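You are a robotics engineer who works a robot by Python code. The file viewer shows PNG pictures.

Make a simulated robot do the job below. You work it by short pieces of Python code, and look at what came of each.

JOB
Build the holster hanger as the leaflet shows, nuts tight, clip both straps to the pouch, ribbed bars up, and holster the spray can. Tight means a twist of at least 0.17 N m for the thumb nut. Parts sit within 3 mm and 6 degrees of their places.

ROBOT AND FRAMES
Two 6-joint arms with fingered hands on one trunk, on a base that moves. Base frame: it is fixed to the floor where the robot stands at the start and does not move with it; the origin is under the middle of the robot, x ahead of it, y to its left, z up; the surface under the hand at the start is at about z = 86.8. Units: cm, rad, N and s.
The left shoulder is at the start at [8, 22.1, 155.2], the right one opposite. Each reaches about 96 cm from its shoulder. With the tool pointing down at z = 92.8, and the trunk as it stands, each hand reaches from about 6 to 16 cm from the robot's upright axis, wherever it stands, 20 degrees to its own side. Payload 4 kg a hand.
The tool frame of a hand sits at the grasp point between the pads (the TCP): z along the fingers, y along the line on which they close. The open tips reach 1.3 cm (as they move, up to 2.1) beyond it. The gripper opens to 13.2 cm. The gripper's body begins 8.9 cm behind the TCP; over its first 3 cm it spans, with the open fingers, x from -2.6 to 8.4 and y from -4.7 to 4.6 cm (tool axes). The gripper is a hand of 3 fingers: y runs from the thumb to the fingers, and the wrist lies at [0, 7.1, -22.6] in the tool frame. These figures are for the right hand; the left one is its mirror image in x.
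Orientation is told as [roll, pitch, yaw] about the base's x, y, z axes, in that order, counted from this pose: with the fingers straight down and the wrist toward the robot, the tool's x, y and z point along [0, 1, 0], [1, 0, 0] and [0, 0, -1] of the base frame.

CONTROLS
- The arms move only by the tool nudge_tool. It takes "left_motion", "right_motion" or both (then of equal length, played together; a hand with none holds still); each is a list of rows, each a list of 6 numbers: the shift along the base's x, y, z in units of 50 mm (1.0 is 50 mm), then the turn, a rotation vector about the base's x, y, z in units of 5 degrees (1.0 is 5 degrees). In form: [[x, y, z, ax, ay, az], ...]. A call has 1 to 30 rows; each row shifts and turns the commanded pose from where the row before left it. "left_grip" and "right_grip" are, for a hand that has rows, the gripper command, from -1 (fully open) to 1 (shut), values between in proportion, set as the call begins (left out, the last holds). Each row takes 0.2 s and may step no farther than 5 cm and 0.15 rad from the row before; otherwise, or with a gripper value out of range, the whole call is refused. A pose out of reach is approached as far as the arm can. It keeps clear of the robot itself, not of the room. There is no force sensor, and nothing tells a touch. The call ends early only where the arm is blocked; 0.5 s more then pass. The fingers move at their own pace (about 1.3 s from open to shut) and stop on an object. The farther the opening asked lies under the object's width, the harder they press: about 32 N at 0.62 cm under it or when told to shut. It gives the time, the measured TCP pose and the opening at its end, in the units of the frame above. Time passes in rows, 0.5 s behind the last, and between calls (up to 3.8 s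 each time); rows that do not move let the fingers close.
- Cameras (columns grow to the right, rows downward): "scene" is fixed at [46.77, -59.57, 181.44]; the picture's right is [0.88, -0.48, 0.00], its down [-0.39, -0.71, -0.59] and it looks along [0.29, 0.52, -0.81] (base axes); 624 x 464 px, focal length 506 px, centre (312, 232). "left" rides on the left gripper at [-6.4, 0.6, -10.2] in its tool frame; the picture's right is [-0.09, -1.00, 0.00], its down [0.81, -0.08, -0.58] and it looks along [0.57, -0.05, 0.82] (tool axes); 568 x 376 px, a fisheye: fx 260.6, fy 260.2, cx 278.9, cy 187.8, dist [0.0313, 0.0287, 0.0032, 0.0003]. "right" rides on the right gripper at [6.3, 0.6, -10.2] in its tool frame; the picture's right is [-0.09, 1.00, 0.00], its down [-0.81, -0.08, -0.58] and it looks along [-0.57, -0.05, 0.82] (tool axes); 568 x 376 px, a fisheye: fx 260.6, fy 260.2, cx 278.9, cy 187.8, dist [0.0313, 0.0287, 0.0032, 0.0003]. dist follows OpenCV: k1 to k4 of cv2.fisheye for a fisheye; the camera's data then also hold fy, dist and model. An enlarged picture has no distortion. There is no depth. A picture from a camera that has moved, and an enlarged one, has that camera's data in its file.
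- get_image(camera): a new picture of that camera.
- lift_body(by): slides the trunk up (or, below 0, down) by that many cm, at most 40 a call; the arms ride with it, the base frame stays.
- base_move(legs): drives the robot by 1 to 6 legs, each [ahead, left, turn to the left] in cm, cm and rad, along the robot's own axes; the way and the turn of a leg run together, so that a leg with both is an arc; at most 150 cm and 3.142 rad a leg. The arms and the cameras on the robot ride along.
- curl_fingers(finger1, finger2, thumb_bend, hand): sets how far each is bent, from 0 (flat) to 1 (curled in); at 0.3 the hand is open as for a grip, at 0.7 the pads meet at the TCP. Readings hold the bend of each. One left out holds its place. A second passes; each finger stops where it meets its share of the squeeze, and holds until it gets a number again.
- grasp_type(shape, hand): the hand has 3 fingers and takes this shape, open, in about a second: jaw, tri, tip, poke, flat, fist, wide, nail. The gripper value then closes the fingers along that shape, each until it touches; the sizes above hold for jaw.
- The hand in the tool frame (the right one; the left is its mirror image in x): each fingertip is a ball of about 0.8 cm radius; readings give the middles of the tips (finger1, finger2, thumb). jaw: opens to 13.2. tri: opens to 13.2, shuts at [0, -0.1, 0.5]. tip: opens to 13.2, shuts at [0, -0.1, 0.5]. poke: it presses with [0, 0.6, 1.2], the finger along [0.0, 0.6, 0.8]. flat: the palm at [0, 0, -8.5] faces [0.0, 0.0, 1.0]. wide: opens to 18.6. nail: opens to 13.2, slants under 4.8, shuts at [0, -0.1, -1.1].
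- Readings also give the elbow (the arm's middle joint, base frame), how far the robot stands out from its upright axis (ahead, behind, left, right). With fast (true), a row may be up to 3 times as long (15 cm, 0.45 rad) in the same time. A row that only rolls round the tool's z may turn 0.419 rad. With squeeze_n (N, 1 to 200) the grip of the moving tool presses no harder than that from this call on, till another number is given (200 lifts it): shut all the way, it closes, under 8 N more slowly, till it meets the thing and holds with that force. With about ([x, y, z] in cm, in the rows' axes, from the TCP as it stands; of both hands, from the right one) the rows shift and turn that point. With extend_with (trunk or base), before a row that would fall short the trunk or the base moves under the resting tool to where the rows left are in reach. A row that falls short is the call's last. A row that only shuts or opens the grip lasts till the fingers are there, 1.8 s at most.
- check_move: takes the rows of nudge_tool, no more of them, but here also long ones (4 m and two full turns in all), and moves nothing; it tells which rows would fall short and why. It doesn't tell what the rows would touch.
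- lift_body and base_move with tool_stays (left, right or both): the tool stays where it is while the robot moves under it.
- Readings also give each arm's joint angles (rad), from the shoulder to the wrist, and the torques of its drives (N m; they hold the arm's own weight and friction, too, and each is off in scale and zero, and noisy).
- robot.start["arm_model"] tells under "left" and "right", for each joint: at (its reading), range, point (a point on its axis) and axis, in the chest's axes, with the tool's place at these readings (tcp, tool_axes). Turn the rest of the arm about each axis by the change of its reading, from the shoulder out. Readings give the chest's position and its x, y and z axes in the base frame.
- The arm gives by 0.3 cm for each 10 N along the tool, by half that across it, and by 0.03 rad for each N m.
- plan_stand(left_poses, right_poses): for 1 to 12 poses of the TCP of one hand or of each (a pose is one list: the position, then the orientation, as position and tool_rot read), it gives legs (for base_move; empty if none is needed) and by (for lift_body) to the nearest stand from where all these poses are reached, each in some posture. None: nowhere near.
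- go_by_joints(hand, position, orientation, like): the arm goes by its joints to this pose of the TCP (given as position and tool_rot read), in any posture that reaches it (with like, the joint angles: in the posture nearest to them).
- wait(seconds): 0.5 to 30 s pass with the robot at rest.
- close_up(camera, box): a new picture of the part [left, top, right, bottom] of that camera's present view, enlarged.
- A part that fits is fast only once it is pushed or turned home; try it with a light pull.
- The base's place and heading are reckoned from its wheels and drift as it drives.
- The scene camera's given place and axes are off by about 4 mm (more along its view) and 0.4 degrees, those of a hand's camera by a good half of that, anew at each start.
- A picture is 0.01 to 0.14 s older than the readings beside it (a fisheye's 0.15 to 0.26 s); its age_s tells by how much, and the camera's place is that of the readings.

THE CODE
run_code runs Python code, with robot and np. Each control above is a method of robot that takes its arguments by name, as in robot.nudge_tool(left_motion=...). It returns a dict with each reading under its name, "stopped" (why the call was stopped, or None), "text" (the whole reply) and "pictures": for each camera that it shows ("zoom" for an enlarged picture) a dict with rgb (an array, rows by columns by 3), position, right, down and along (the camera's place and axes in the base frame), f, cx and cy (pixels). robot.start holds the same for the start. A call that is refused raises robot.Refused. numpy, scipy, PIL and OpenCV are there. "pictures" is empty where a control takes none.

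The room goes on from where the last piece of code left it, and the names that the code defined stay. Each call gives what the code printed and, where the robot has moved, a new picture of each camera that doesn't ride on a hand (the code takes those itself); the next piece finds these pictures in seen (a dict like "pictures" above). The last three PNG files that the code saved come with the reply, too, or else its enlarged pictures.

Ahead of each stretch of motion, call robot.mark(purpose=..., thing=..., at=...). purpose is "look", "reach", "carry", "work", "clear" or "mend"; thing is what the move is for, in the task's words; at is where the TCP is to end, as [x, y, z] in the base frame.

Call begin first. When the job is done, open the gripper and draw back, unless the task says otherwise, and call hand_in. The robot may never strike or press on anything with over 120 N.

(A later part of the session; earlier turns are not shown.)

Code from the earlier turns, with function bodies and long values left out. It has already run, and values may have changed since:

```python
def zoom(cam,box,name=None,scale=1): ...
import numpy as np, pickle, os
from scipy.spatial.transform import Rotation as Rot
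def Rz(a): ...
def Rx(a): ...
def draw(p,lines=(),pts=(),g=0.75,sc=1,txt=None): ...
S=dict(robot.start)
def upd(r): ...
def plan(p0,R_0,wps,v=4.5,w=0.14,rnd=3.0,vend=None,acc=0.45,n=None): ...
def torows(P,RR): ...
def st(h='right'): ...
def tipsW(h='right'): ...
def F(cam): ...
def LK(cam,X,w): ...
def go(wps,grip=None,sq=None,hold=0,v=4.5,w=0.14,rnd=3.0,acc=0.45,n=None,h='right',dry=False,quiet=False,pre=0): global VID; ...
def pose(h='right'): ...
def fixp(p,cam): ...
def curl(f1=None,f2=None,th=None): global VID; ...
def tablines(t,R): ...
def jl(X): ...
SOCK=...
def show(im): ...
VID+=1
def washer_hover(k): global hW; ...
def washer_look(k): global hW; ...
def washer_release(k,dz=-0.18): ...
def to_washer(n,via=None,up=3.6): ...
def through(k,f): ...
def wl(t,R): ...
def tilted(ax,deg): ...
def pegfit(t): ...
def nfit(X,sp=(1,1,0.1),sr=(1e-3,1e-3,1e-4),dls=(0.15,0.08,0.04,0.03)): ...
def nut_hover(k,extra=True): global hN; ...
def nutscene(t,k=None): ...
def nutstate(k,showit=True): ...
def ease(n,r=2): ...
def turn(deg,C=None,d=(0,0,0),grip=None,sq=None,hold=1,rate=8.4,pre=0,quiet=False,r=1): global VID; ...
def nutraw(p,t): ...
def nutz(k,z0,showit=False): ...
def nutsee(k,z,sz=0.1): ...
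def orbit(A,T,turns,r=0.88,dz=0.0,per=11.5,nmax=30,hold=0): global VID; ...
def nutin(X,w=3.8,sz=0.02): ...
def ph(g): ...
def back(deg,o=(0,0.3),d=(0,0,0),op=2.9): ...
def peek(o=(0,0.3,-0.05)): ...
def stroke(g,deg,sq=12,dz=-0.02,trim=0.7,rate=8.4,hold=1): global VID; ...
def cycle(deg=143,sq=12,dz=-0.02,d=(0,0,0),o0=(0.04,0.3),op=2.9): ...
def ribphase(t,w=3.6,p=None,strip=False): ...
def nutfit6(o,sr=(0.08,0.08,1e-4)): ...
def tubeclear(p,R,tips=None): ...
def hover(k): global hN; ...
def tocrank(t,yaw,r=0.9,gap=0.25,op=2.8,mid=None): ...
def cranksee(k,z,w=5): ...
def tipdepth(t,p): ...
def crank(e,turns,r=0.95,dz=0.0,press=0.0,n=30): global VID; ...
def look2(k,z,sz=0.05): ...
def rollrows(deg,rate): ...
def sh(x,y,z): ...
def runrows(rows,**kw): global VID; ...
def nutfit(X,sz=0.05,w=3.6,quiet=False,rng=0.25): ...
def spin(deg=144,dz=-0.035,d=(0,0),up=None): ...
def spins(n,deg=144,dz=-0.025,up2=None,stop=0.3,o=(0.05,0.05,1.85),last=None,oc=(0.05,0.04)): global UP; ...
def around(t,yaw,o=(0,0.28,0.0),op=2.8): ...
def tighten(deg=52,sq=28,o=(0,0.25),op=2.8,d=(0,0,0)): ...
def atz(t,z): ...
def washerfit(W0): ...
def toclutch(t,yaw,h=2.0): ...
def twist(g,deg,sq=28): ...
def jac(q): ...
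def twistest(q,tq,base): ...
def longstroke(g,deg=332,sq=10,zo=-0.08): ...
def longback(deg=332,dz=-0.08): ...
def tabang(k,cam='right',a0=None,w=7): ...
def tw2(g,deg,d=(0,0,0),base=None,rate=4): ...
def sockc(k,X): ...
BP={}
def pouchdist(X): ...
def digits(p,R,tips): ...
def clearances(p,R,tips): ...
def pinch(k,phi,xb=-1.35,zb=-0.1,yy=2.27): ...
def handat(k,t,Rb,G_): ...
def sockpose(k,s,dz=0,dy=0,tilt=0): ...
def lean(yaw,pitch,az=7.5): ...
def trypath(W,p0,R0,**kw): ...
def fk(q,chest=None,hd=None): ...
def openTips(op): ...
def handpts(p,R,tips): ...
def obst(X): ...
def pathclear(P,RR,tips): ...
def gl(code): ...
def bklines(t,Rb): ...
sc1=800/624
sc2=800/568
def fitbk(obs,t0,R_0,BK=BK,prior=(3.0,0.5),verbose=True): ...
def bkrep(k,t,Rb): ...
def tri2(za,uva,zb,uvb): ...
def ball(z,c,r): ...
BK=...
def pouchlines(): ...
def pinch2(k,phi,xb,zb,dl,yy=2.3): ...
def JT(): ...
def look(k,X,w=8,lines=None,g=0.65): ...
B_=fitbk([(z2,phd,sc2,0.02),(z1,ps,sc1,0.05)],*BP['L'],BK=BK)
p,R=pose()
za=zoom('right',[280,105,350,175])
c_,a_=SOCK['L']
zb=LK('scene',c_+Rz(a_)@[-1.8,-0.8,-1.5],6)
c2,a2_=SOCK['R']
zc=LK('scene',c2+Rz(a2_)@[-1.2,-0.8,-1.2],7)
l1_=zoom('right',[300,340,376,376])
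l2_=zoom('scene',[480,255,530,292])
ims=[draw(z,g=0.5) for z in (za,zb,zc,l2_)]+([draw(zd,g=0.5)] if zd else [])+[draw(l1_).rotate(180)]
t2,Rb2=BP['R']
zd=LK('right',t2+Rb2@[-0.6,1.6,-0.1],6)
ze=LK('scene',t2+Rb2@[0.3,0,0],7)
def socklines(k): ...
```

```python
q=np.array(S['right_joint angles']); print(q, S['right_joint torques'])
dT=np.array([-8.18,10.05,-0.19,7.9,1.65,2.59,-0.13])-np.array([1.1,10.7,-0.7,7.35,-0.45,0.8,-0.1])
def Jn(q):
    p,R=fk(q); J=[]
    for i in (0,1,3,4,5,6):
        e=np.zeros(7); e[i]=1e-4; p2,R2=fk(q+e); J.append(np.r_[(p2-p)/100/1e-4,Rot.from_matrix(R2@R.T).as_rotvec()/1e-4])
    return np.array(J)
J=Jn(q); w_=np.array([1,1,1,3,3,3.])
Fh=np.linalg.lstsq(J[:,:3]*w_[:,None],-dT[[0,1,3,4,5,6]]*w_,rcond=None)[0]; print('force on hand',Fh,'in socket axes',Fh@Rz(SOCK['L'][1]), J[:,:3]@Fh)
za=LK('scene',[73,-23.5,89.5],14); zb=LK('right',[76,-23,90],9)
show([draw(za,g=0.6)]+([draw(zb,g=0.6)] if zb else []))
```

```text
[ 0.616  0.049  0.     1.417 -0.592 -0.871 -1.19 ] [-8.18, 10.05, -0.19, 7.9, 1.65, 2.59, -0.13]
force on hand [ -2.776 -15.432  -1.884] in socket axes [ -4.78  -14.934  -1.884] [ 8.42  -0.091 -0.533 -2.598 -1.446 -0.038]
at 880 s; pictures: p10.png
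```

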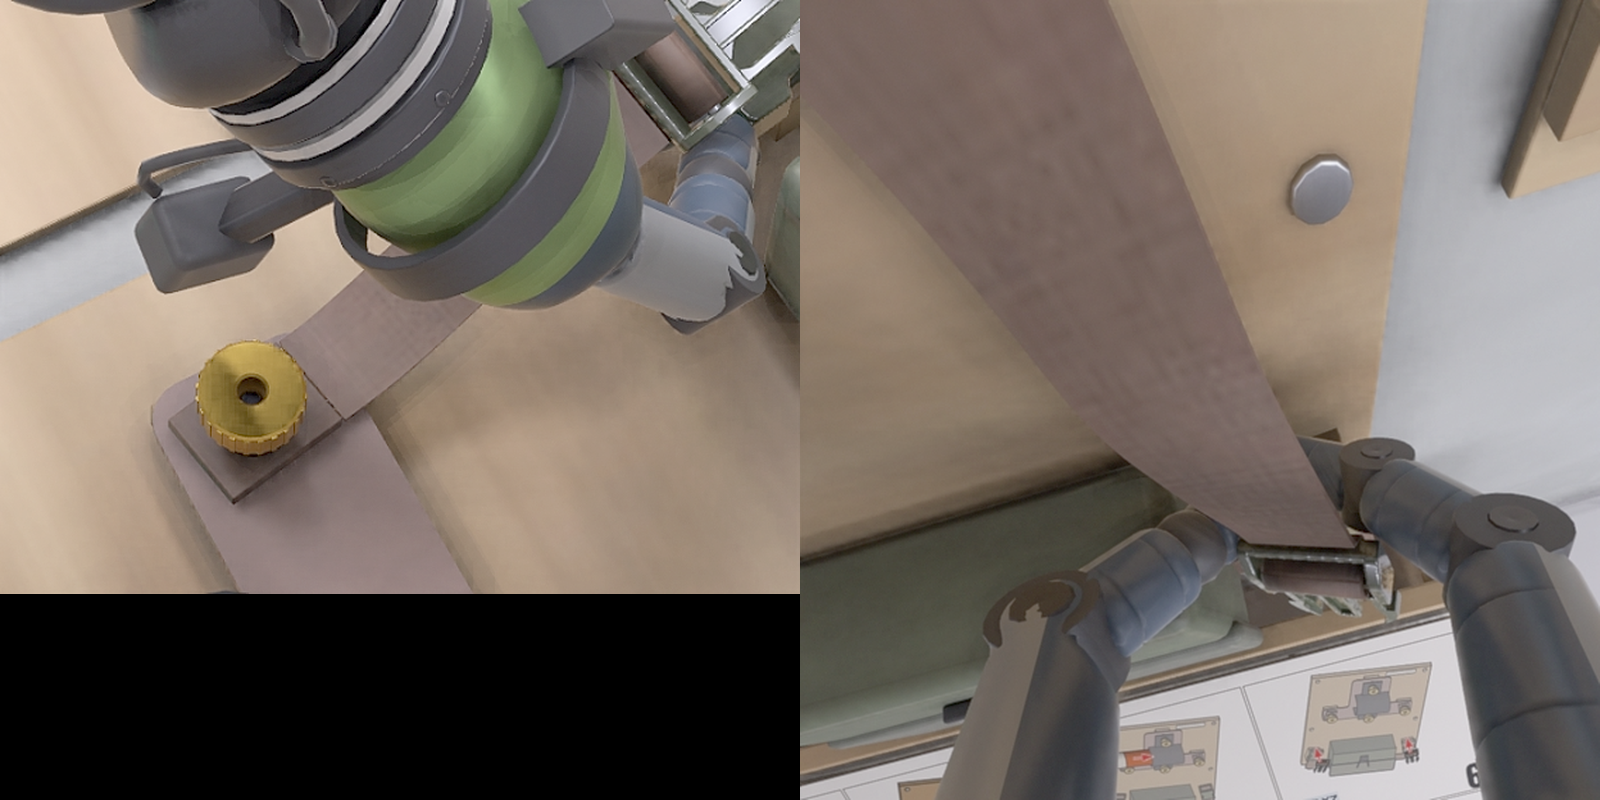

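```python
robot.mark(purpose='mend',thing='strap buckle',at=[81.1,-22.3,90.4])
curl(f1=0.56,th=0.588); print(JT())
z1,z2=look('L',[81.8,-22.2,90.3],8,bklines(*B_)+socklines('L'))
```

```text
t=881.5 [ 81.104 -22.248  90.357] rpy [-39.59 -11.    85.2 ] open 4.14 tips [[1.23, 3.02, 0.51], [-1.16, 3.94, 0.51], [0.01, -2.51, 0.76]] bend [0.56, 0.51, 0.64] chest [14.61, 11.12, 153.33]
[ 3.53 12.89  0.11  7.55 -0.82  0.97  0.26]
at 882 s; pictures: scene, p11.png
```

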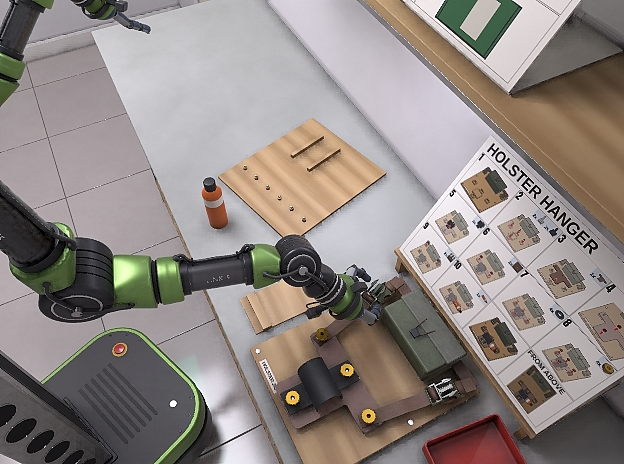

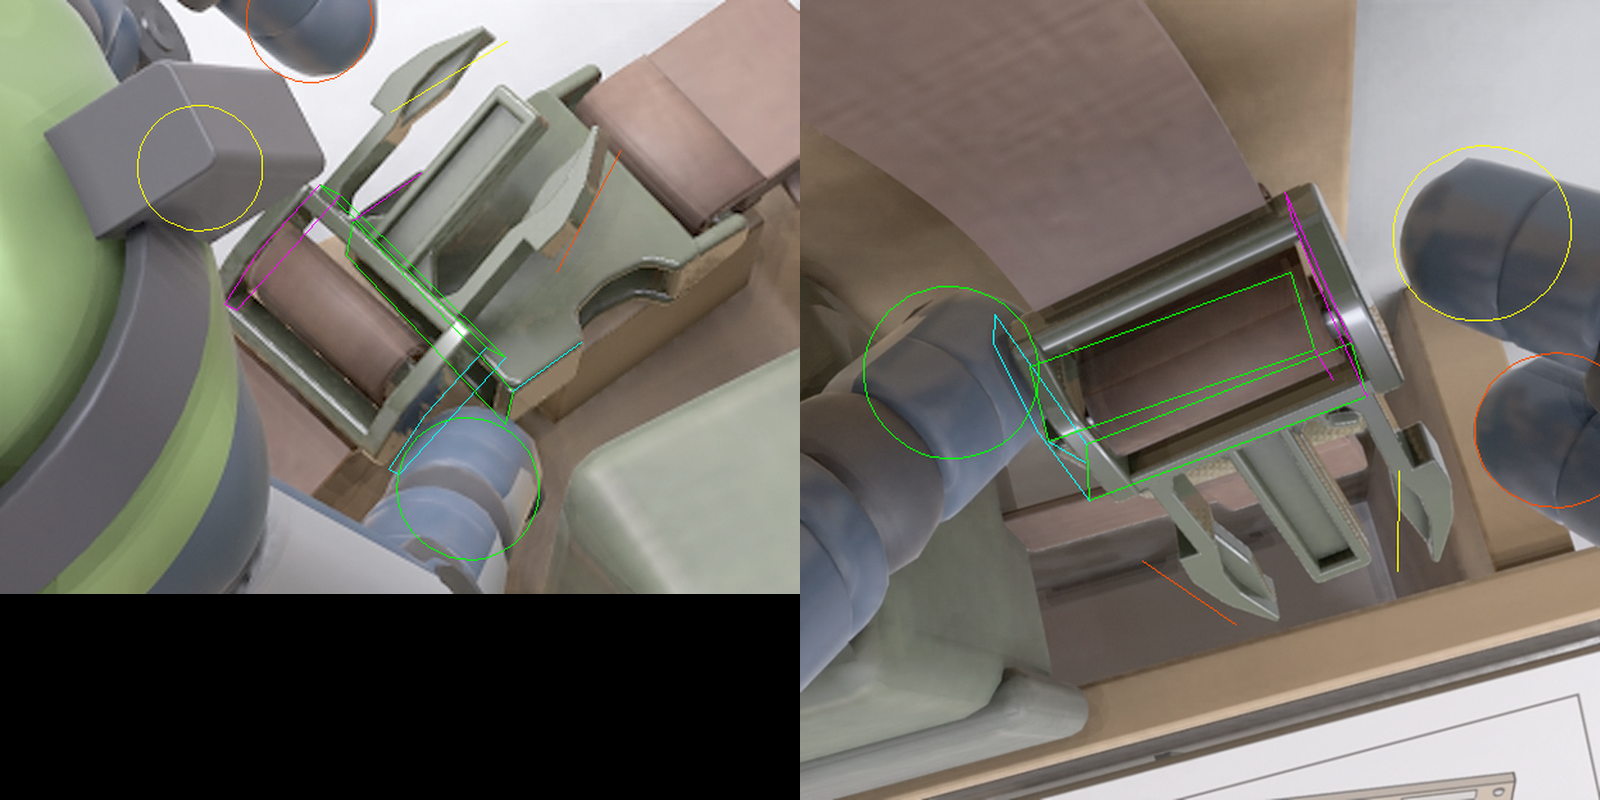

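```python
ps={'shL':(303,186),'shR':(467,328),'tpL':(486,27),'tpR':(595,126),'baL':(372,103),'baR':(535,250),'reL':(218,293),'reR':(372,447)}
phd={'shL':(601,385),'shR':(317,497),'tpL':(637,560),'tpR':(478,618),'baL':(640,458),'baR':(380,560),'reL':(517,187),'reR':(213,320)}
B2=fitbk([(z2,phd,sc2,0.02),(z1,ps,sc1,0.05)],*B_,BK=BK); bkrep('L',*B2)
print(((tipsW()-B2[0])@B2[1]).round(2)); print([sockc('L',t).round(2) for t in tipsW()])
def pouchsharp(X):
    a=np.radians(-2.45); q=(np.array(X)-[85.3,-33.8,89.75])@Rz(a); d=np.abs(q)-np.array([4.2,7.65,2.55])
    return np.linalg.norm(np.maximum(d,0))+min(d.max(),0)
p,R=pose(); print([round(pouchsharp(c)-r,2) for c,r in digits(p,R,S['right_fingertips'])[2]])
za=LK('scene',tipsW()[2]+[0,0,0.5],5.5); zb=LK('right',tipsW()[2]+[0,0,0.5],5.5)
show([draw(za,g=0.55),draw(zb,g=0.55)])
```

```text
res [ 1.2 -2.6  0.7 -0.8  0.4  1.2 -2.1  1.6 -3.  -0.8 -1.5 -2.7 -0.   0.8  2.   3.2 -2.3 -4.5  1.1  0.4 -2.2 -1.8 -0.  -0.7 -1.4 -1.9  0.7 -0.3 -2.9  1.4  2.3
  3. ]
L shoulder rel. slot [-0.1   0.76  0.93] roll -3.4 tilt 32.4 yaw 5.3 tips [array([2.44, 2.05, 2.54]), array([ 2.57, -0.04,  2.64])]
[[-0.92  2.88 -0.04]
 [ 1.62  2.87  0.33]
 [-1.72 -2.72 -0.44]]
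[array([-1.02,  3.55, -0.22]), array([0.91, 3.76, 1.45]), array([-1.14, -2.09, -0.7 ])]
[np.float64(0.42), np.float64(0.11), np.float64(-0.08), np.float64(-0.1), np.float64(0.05), np.float64(0.27), np.float64(0.63), np.float64(1.01), np.float64(1.39), np.float64(1.77), np.float64(2.15)]
at 882 s; pictures: p0.png
```

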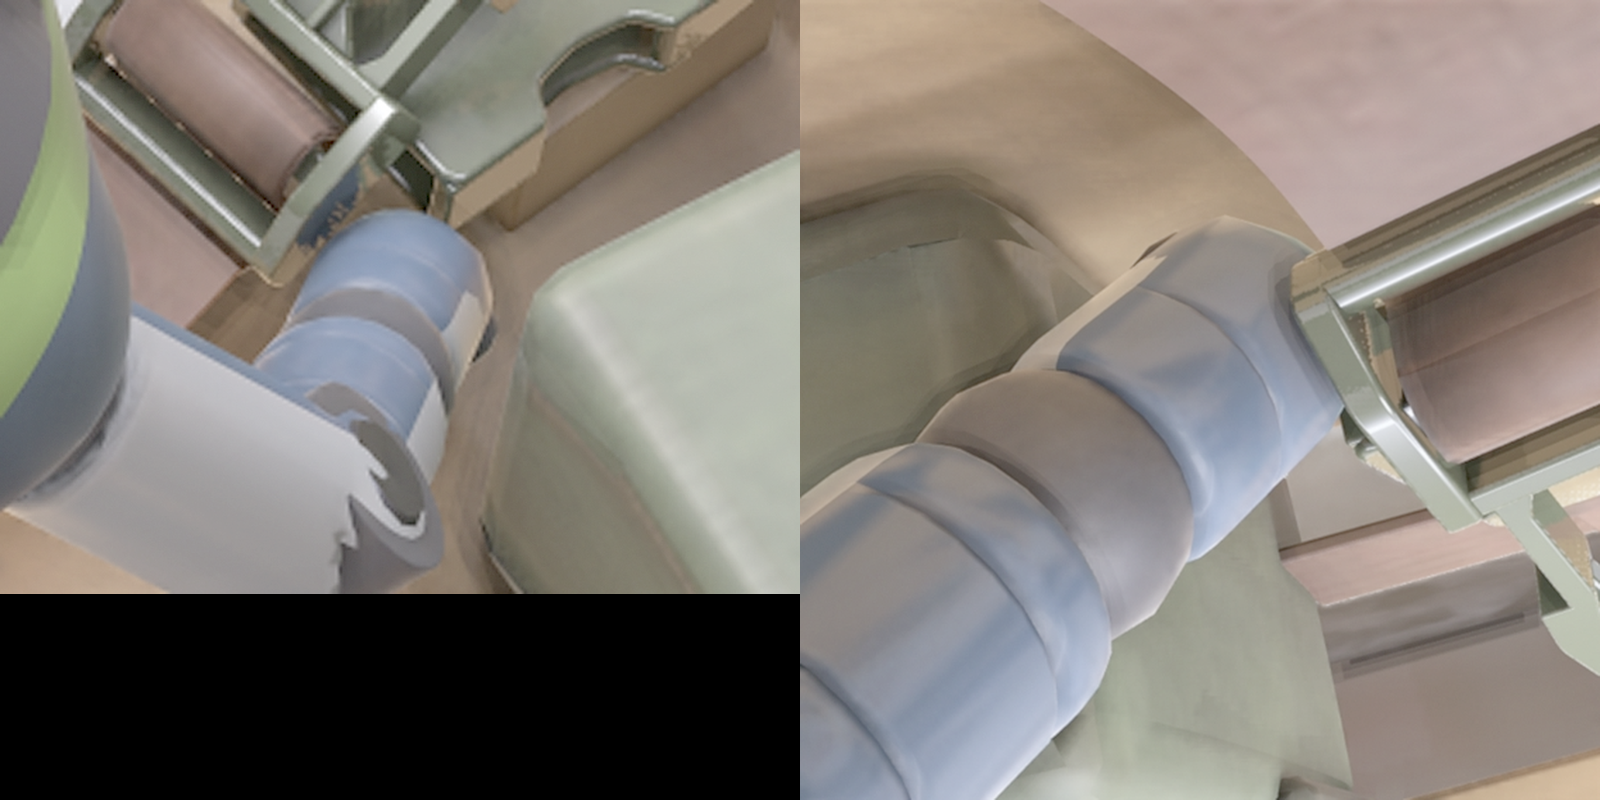

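```python
ims=[]
for k in ('pL','pR'):
    z,t,R=tabang(k,'scene'); 
    try: L=tablines(t,R)
    except Exception as e: print(e); L=[]
    ims+= [draw(z,g=0.6),draw(z,L,g=0.6)]
show(ims)
```

```text
at 882 s; pictures: p1.png
```

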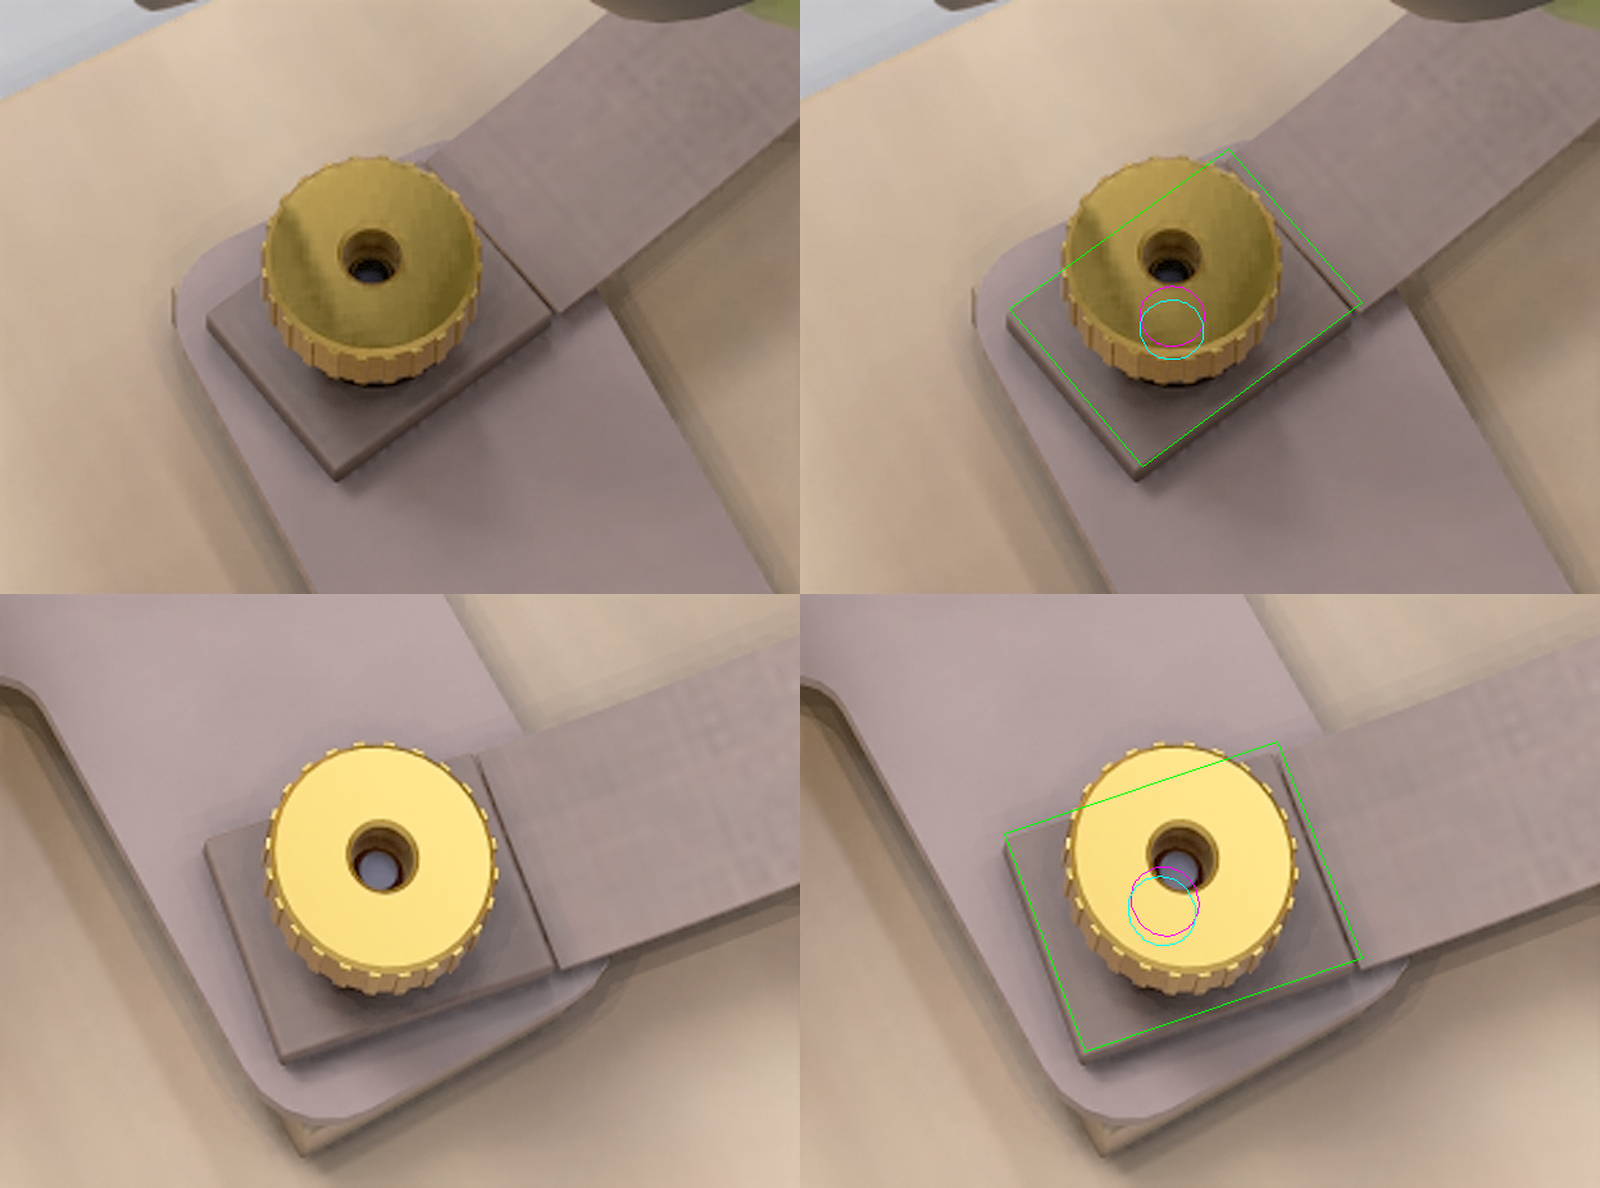

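```python
def pinch3(k,phi,xb,zb,dl,rl,yy=2.3):
    t,R=pinch(k,phi,xb,zb,yy); c=np.array([xb,0,zb]); A=Rx(np.radians(rl))@Rz(np.radians(dl)); return c+A@(t-c),A@R
def thclear(p,R,tips,i=2): return round(min(pouchsharp(c)-r for c,r in digits(p,R,tips)[i]),2)
tcl=np.array([[1.2,2.3,0.5],[-1.16,3.94,0.5],[0,-2.3,0.42]])
for xb in (-1.1,-1.25,-1.4):
  for phi in (8,12,16):
    for dl,rl in ((0,0),(0,-3),(-3,-3)):
        Gx=pinch3('L',phi,xb,0.0,dl,rl); p,R=handat('L',*B2,Gx); cam=p+R@[8.4,0.6,-9.0]
        sm=max(s for s in np.arange(-3,0.5,0.05) if thclear(*handat('L',*sockpose('L',s),Gx),tcl)>0)
        print(xb,phi,dl,rl,'clear',thclear(p,R,tcl),'camz %.1f'%cam[2],cam[:2].round(1),'smax %.2f'%sm,'f2',((p+R@tcl[1]-B2[0])@B2[1]).round(2))
print(thclear(*pose(),S['right_fingertips']))
```

```text
-1.1 8 0 0 clear -0.19 camz 92.2 [ 69.1 -21.7] smax -0.80 f2 [1.57 3.34 0.4 ]
-1.1 8 0 -3 clear -0.06 camz 92.0 [ 69.1 -21.3] smax -0.80 f2 [1.57 3.35 0.22]
-1.1 8 -3 -3 clear 0.07 camz 92.1 [ 69.1 -20.8] smax -0.65 f2 [1.74 3.21 0.23]
-1.1 12 0 0 clear -0.15 camz 91.3 [ 69.  -21.8] smax -0.80 f2 [1.53 3.34 0.58]
-1.1 12 0 -3 clear -0.03 camz 91.2 [ 69.  -21.4] smax -0.75 f2 [1.53 3.36 0.41]
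-1.1 12 -3 -3 clear 0.1 camz 91.2 [ 69.  -20.9] smax -0.60 f2 [1.71 3.22 0.41]
-1.1 16 0 0 clear -0.12 camz 90.5 [ 68.9 -21.9] smax -0.75 f2 [1.49 3.34 0.76]
-1.1 16 0 -3 clear 0.01 camz 90.4 [ 68.9 -21.5] smax -0.70 f2 [1.49 3.37 0.59]
-1.1 16 -3 -3 clear 0.12 camz 90.4 [ 68.9 -21. ] smax -0.55 f2 [1.66 3.23 0.6 ]
-1.25 8 0 0 clear -0.1 camz 92.1 [ 69.  -21.8] smax -0.65 f2 [1.42 3.34 0.4 ]
-1.25 8 0 -3 clear 0.03 camz 92.0 [ 69.  -21.3] smax -0.65 f2 [1.42 3.35 0.22]
-1.25 8 -3 -3 clear 0.15 camz 92.0 [ 69.  -20.9] smax -0.50 f2 [1.59 3.21 0.23]
-1.25 12 0 0 clear -0.05 camz 91.3 [ 68.8 -21.8] smax -0.65 f2 [1.38 3.34 0.58]
-1.25 12 0 -3 clear 0.07 camz 91.1 [ 68.8 -21.4] smax -0.60 f2 [1.38 3.36 0.41]
-1.25 12 -3 -3 clear 0.17 camz 91.2 [ 68.9 -20.9] smax -0.45 f2 [1.56 3.22 0.41]
-1.25 16 0 0 clear -0.01 camz 90.4 [ 68.8 -21.9] smax -0.60 f2 [1.34 3.34 0.76]
-1.25 16 0 -3 clear 0.09 camz 90.3 [ 68.8 -21.5] smax -0.55 f2 [1.34 3.37 0.59]
-1.25 16 -3 -3 clear 0.2 camz 90.3 [ 68.8 -21. ] smax -0.40 f2 [1.51 3.23 0.6 ]
-1.4 8 0 0 clear 0.01 camz 92.0 [ 68.8 -21.8] smax -0.50 f2 [1.27 3.34 0.4 ]
-1.4 8 0 -3 clear 0.12 camz 91.9 [ 68.8 -21.4] smax -0.50 f2 [1.27 3.35 0.22]
-1.4 8 -3 -3 clear 0.23 camz 91.9 [ 68.9 -20.9] smax -0.35 f2 [1.44 3.21 0.23]
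-1.4 12 0 0 clear 0.04 camz 91.2 [ 68.7 -21.9] smax -0.50 f2 [1.23 3.34 0.58]
-1.4 12 0 -3 clear 0.14 camz 91.1 [ 68.7 -21.5] smax -0.45 f2 [1.23 3.36 0.41]
-1.4 12 -3 -3 clear 0.26 camz 91.1 [ 68.7 -21. ] smax -0.30 f2 [1.41 3.22 0.41]
-1.4 16 0 0 clear 0.06 camz 90.3 [ 68.6 -21.9] smax -0.45 f2 [1.19 3.34 0.76]
-1.4 16 0 -3 clear 0.16 camz 90.2 [ 68.6 -21.6] smax -0.40 f2 [1.19 3.37 0.59]
-1.4 16 -3 -3 clear 0.28 camz 90.2 [ 68.7 -21. ] smax -0.25 f2 [1.36 3.23 0.6 ]
-0.1
at 882 s; pictures: none, as the robot has not moved
```

```python
Gx=pinch3('L',8,-1.25,0.03,-1.5,-1.0,yy=2.46); pg,Rg=handat('L',*B2,Gx); pg=pg+Rg@[0,0.33,0]
tp=np.array([[1.2,3.02,0.5],[-1.16,3.94,0.5],[0,-2.78,0.42],[1.2,2.15,0.48]])
print(pg,pg-pose()[0],thclear(pg,Rg,tp[:3]),((pg+tp@Rg.T-B2[0])@B2[1]).round(2).tolist(), 'cam',pg+Rg@[8.4,0.6,-9])
go([(pg,Rg)],v=0.4,w=0.04,hold=1); st(); print(JT())
z1,z2=look('L',[81.8,-21.9,90.3],8,bklines(*B2))
```

```text
[ 81.168 -21.693  90.574] [0.064 0.555 0.217] -0.08 [[-0.96, 3.36, 0.02], [1.54, 3.64, 0.37], [-1.31, -2.55, 0.06], [-1.18, 2.52, 0.01]] cam [ 68.949 -21.173  92.107]
rows 6 margin 1.13 can 22.8 every row is in reach
t=882.9 at [ 80.803 -21.789  90.393] err [-0.365 -0.097 -0.181] rot err [ 0.54  0.34 -0.45] yaw 89.0 open 4.92 chest z 153.43
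t=882.9 [ 80.803 -21.789  90.393] rpy [-39.76  -7.33  89.09] open 4.92 tips [[1.23, 3.02, 0.51], [-1.16, 3.94, 0.51], [-0.02, -3.2, 0.15]] bend [0.56, 0.51, 0.52] chest [14.41, 11.19, 153.43]
[ 1.19 16.61 -0.73  9.18 -0.67  3.2   0.59]
at 883 s; pictures: scene, p2.png
```

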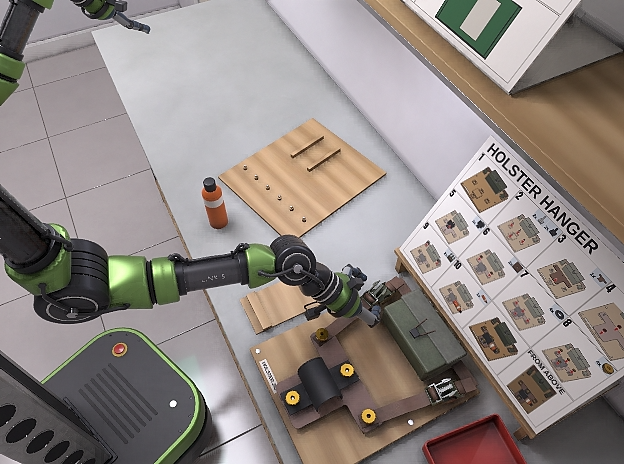

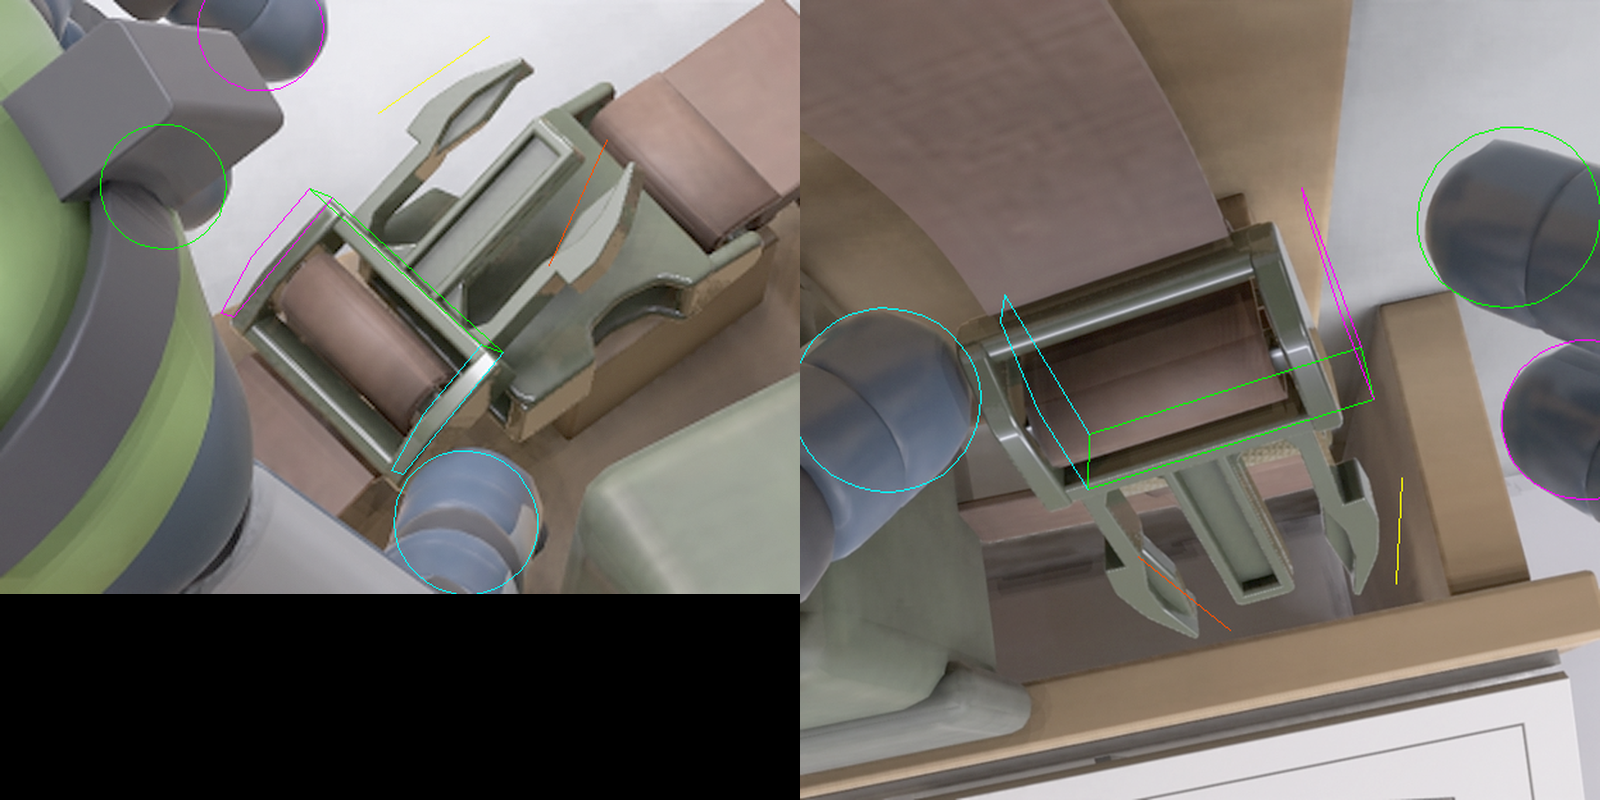

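```python
q=np.array(S['right_joint angles']); T0=np.array([1.1,10.9,-0.7,7.35,-0.55,0.85,0.0])
def force(T0=T0):
    q=np.array(S['right_joint angles']); J=Jn(q); w_=np.array([1,1,1,3,3,3.]); dT=(JT()-T0)[[0,1,3,4,5,6]]
    Fh=np.linalg.lstsq(J[:,:3]*w_[:,None],-dT*w_,rcond=None)[0]; return Fh,(J[:,:3]@Fh+dT).round(2)
Fh,e_=force(); print(Fh,Fh@Rz(SOCK['L'][1]),e_)
print([sockc('L',t).round(2) for t in tipsW()], thclear(*pose(),S['right_fingertips']))
th=tipsW()[2]
za=LK('scene',th+[-0.3,-1.2,0.8],6); zb=LK('right',th+[-0.3,-1.2,0.5],8)
def sharp():
    A=Rz(np.radians(-2.45)); o=np.array([85.3,-33.8,89.75]); hx,hy,hz=4.2,7.65,2.55
    return [o+np.array([[-hx,0,z],[-hx,hy,z],[0,hy,z]])@A.T for z in (-hz,hz)]+[o+np.array([[-hx,hy,-hz],[-hx,hy,hz]])@A.T]
show([draw(za,sharp(),g=0.55),draw(zb,sharp(),g=0.55)]); show(draw(LK('scene',[76,-23,94],26),g=0.7,sc=1.6))
```

```text
[-13.842   3.215   3.843] [-13.299   5.006   3.843] [ 0.43 -1.17  0.08 -0.2   0.6  -0.18]
[array([-1.49,  4.  , -0.39]), array([0.44, 4.44, 1.24]), array([-1.7 , -2.34, -0.12])] 0.11
at 883 s; pictures: p3.png, p4.png
```

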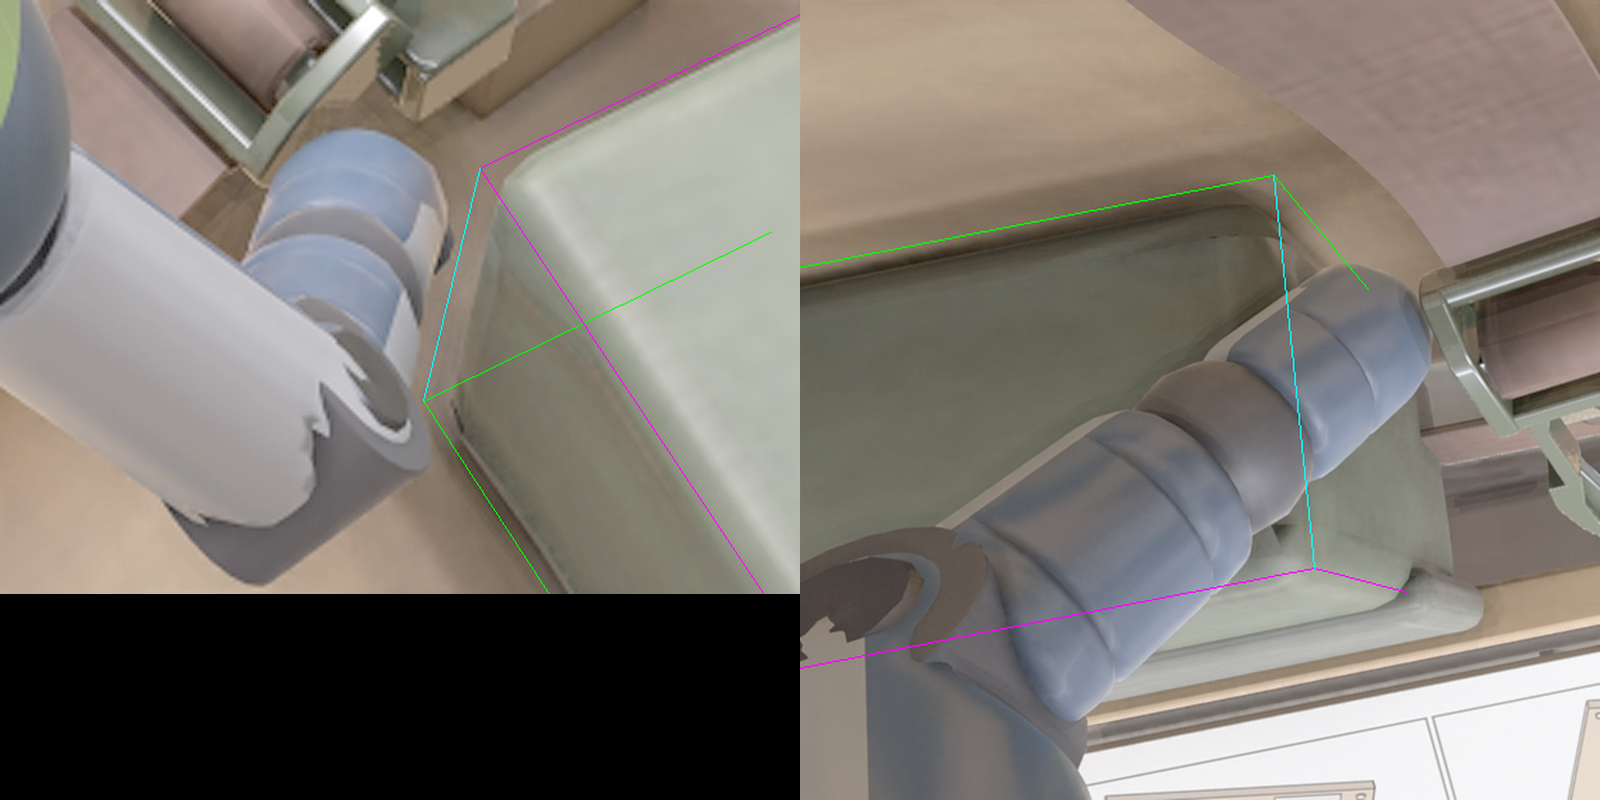

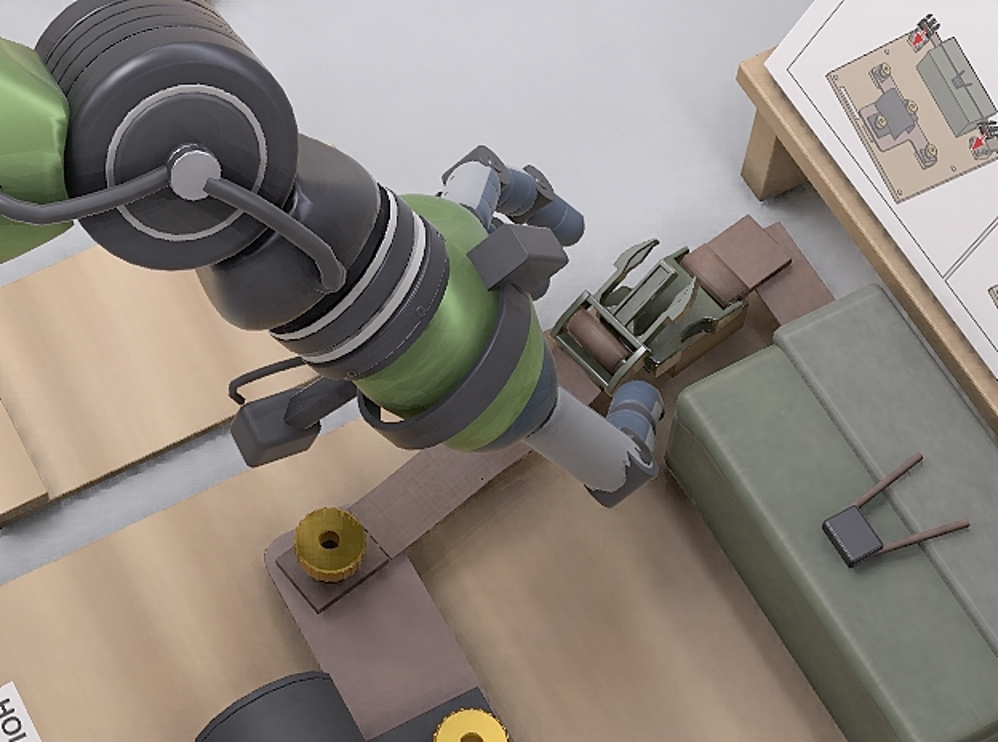

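```python
ps={'shL':(328,204),'shR':(497,364),'tpL':(522,59),'tpR':(631,163),'baL':(406,129),'baR':(563,285),'reL':(231,322),'reR':(394,477)}
phd={'shL':(543,425),'shR':(253,510),'tpL':(558,593),'tpR':(397,637),'baL':(566,500),'baR':(306,580),'reL':(475,228),'reR':(158,335)}
B3=fitbk([(z2,phd,sc2,0.03),(z1,ps,sc1,0.04)],*B_,BK=BK); bkrep('L',*B3)
print(((tipsW()-B3[0])@B3[1]).round(2))
tcl=np.array([[1.2,2.46,0.5],[-1.16,3.94,0.5],[0,-2.46,0.42]])
for off in (0,0.3,0.6):
  Bx=(B3[0]+Rz(SOCK['L'][1])@[0,off,0],B3[1])
  for xb in (-1.4,-1.55,-1.7):
    Gx=pinch3('L',10,xb,-0.08,0,0,yy=2.46); p,R=handat('L',*Bx,Gx)
    sm=max(s for s in np.arange(-3,0.5,0.05) if thclear(*handat('L',*sockpose('L',s),Gx),tcl)>0.15)
    print(off,xb,'clear',thclear(p,R,tcl),'smax %.2f'%sm)
```

```text
res [ 1.5 -0.8 -0.1  1.6  0.8  0.3 -1.1  1.7  1.  -1.8 -0.5 -2.3  2.1  1.2  2.1  1.6 -0.1 -1.5 -0.1  0.4 -0.9 -0.1  0.2  0.9 -0.7  0.2  1.6  1.1  0.7  1.4  1.6
  5.1]
L shoulder rel. slot [-0.16  0.38  1.07] roll -4.2 tilt 29.7 yaw 2.8 tips [array([2.52, 1.56, 2.54]), array([ 2.55, -0.53,  2.67])]
[[-1.48  3.69 -0.01]
 [ 1.01  4.    0.47]
 [-1.8  -2.65  0.02]]
0 -1.4 clear -0.13 smax -0.75
0 -1.55 clear -0.05 smax -0.60
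0 -1.7 clear 0.05 smax -0.45
0.3 -1.4 clear 0.05 smax -0.75
0.3 -1.55 clear 0.16 smax -0.60
0.3 -1.7 clear 0.25 smax -0.45
0.6 -1.4 clear 0.26 smax -0.75
0.6 -1.55 clear 0.34 smax -0.60
0.6 -1.7 clear 0.44 smax -0.45
at 883 s; pictures: none, as the robot has not moved
```

```python
Bx=(B3[0]+Rz(SOCK['L'][1])@[0,0.5,-0.08],Rz(np.radians(3.0))@B3[1])
Gx=pinch3('L',10,-1.52,-0.03,-1.0,0,yy=2.46); pn,Rn=handat('L',*Bx,Gx); pn=pn+Rn@[0,0.33,0]
print(pn,pn-pg,np.degrees(Rot.from_matrix(Rn@Rg.T).as_rotvec()),thclear(pn,Rn,tp[:3]),((pn+tp@Rn.T-Bx[0])@Bx[1]).round(2).tolist(),'cam',pn+Rn@[8.4,0.6,-9])
def gocmd(pa,Ra,wps,hold=1,grip=None,sq=None,pre=0,**kw):
    """rows from a known commanded pose"""
    global VID
    P,RR=plan(pa,Ra,wps,**kw); rows=np.r_[np.zeros((pre,6)),torows(P,RR),np.zeros((hold,6))]
    ck=robot.check_move(right_motion=rows.tolist())['text'].split('\n')[0]; assert 'every row' in ck,ck
    k={'right_motion':rows.tolist()}
    if grip is not None: k['right_grip']=grip
    if sq is not None: k['squeeze_n']=sq
    upd(robot.nudge_tool(**k)); VID+=1; p,R=pose()
    print('rows',len(rows),'t=%.1f'%S['time_s'],'at',p,'err',p-P[-1],'rot err',np.degrees(Rot.from_matrix(R@RR[-1].as_matrix().T).as_rotvec()).round(2)); print(S['right_fingertips'],S['right_bend'],JT(),'F',(force()[0]@Rz(SOCK[KK][1])).round(1))
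KK='L'
gocmd(pg,Rg,[(pn,Rn)],v=0.3,w=0.03)
z1,z2=look('L',[81.8,-21.9,90.3],8,bklines(*Bx))
```

```text
[ 80.876 -21.639  90.495] [-0.292  0.054 -0.079] [-0.32   0.703  1.162] 0.12 [[-1.26, 3.36, 0.02], [1.22, 3.65, 0.47], [-1.56, -2.55, -0.05], [-1.47, 2.52, -0.01]] cam [ 68.668 -21.358  92.175]
rows 4 t=884.0 at [ 80.819 -21.654  90.421] err [-0.056 -0.015 -0.073] rot err [ 0.41 -0.02 -0.28]
[[1.23, 3.02, 0.51], [-1.16, 3.94, 0.51], [-0.05, -3.27, 0.23]] [0.56, 0.51, 0.52] [ 1.63 14.51 -0.46  8.93 -0.37  1.93  0.43] F [-5.9  2.3  0.2]
at 884 s; pictures: scene, p5.png
```

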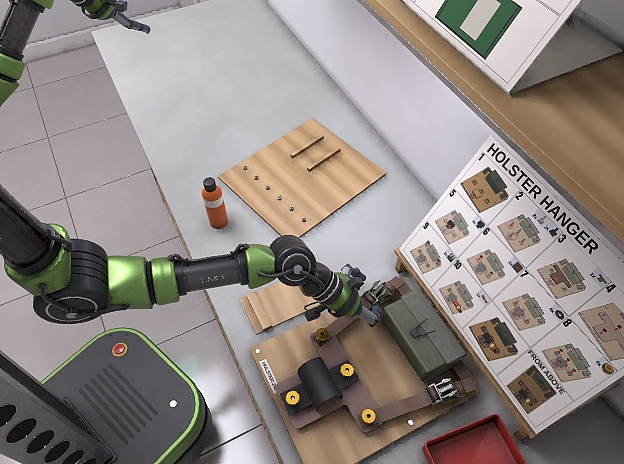

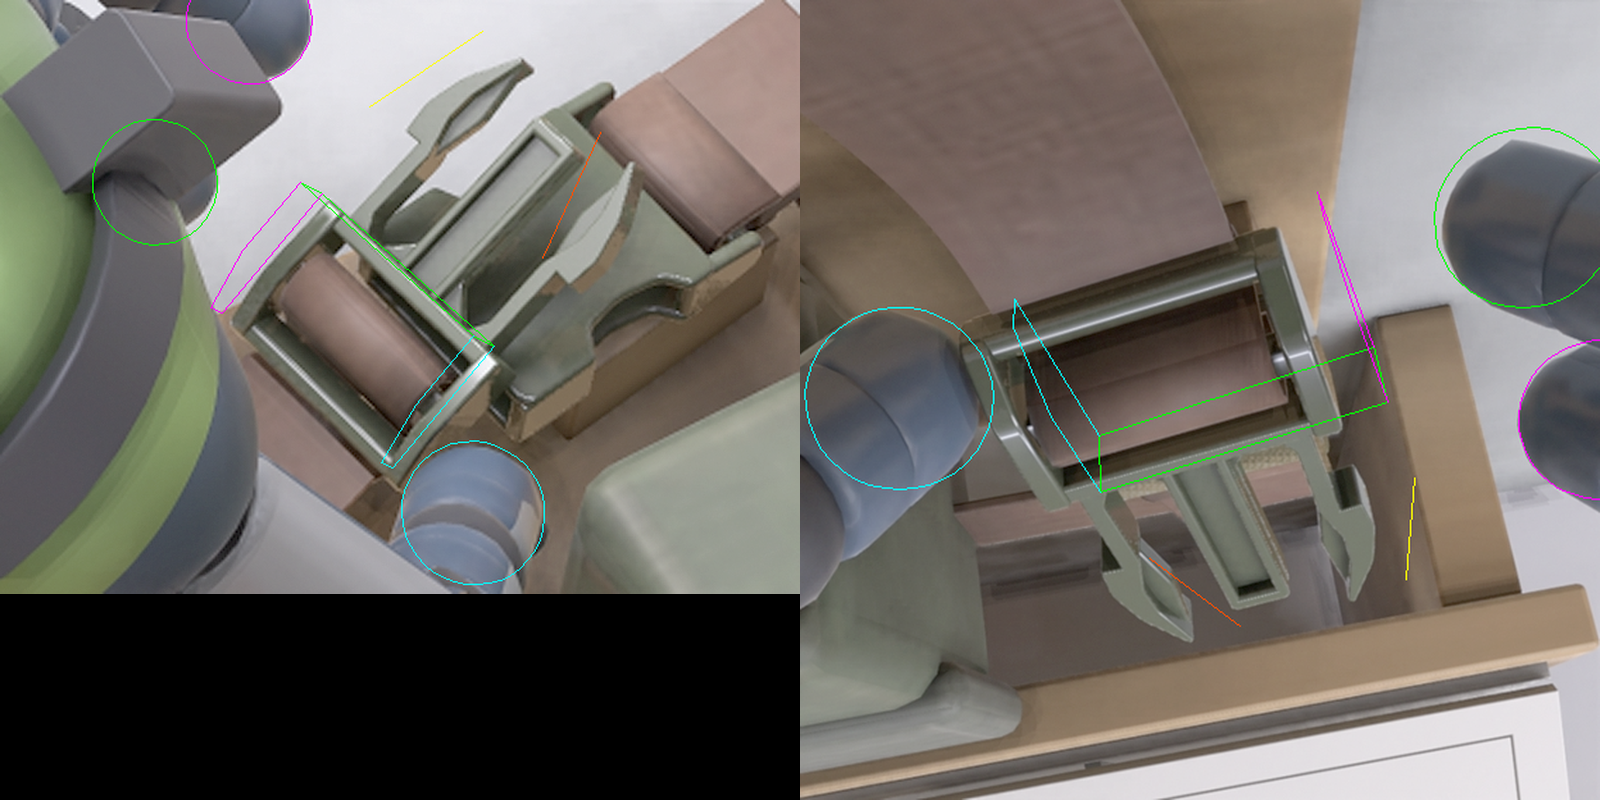

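```python
curl(f1=0.622,th=0.592); print(JT(),(force()[0]@Rz(SOCK[KK][1])).round(1))
z1,z2=look('L',[81.8,-21.9,90.3],8,bklines(*Bx))
```

```text
t=885.2 [ 81.091 -21.863  90.61 ] rpy [-39.53  -6.82  90.81] open 3.43 tips [[1.14, 2.1, 0.51], [-1.16, 3.94, 0.51], [0.02, -2.6, 0.55]] bend [0.62, 0.51, 0.62] chest [14.55, 10.89, 153.27]
[-0.46 10.51  0.21  6.51 -0.15  0.9  -0.08] [-1.8 -2.   2.1]
at 885 s; pictures: scene, p6.png
```

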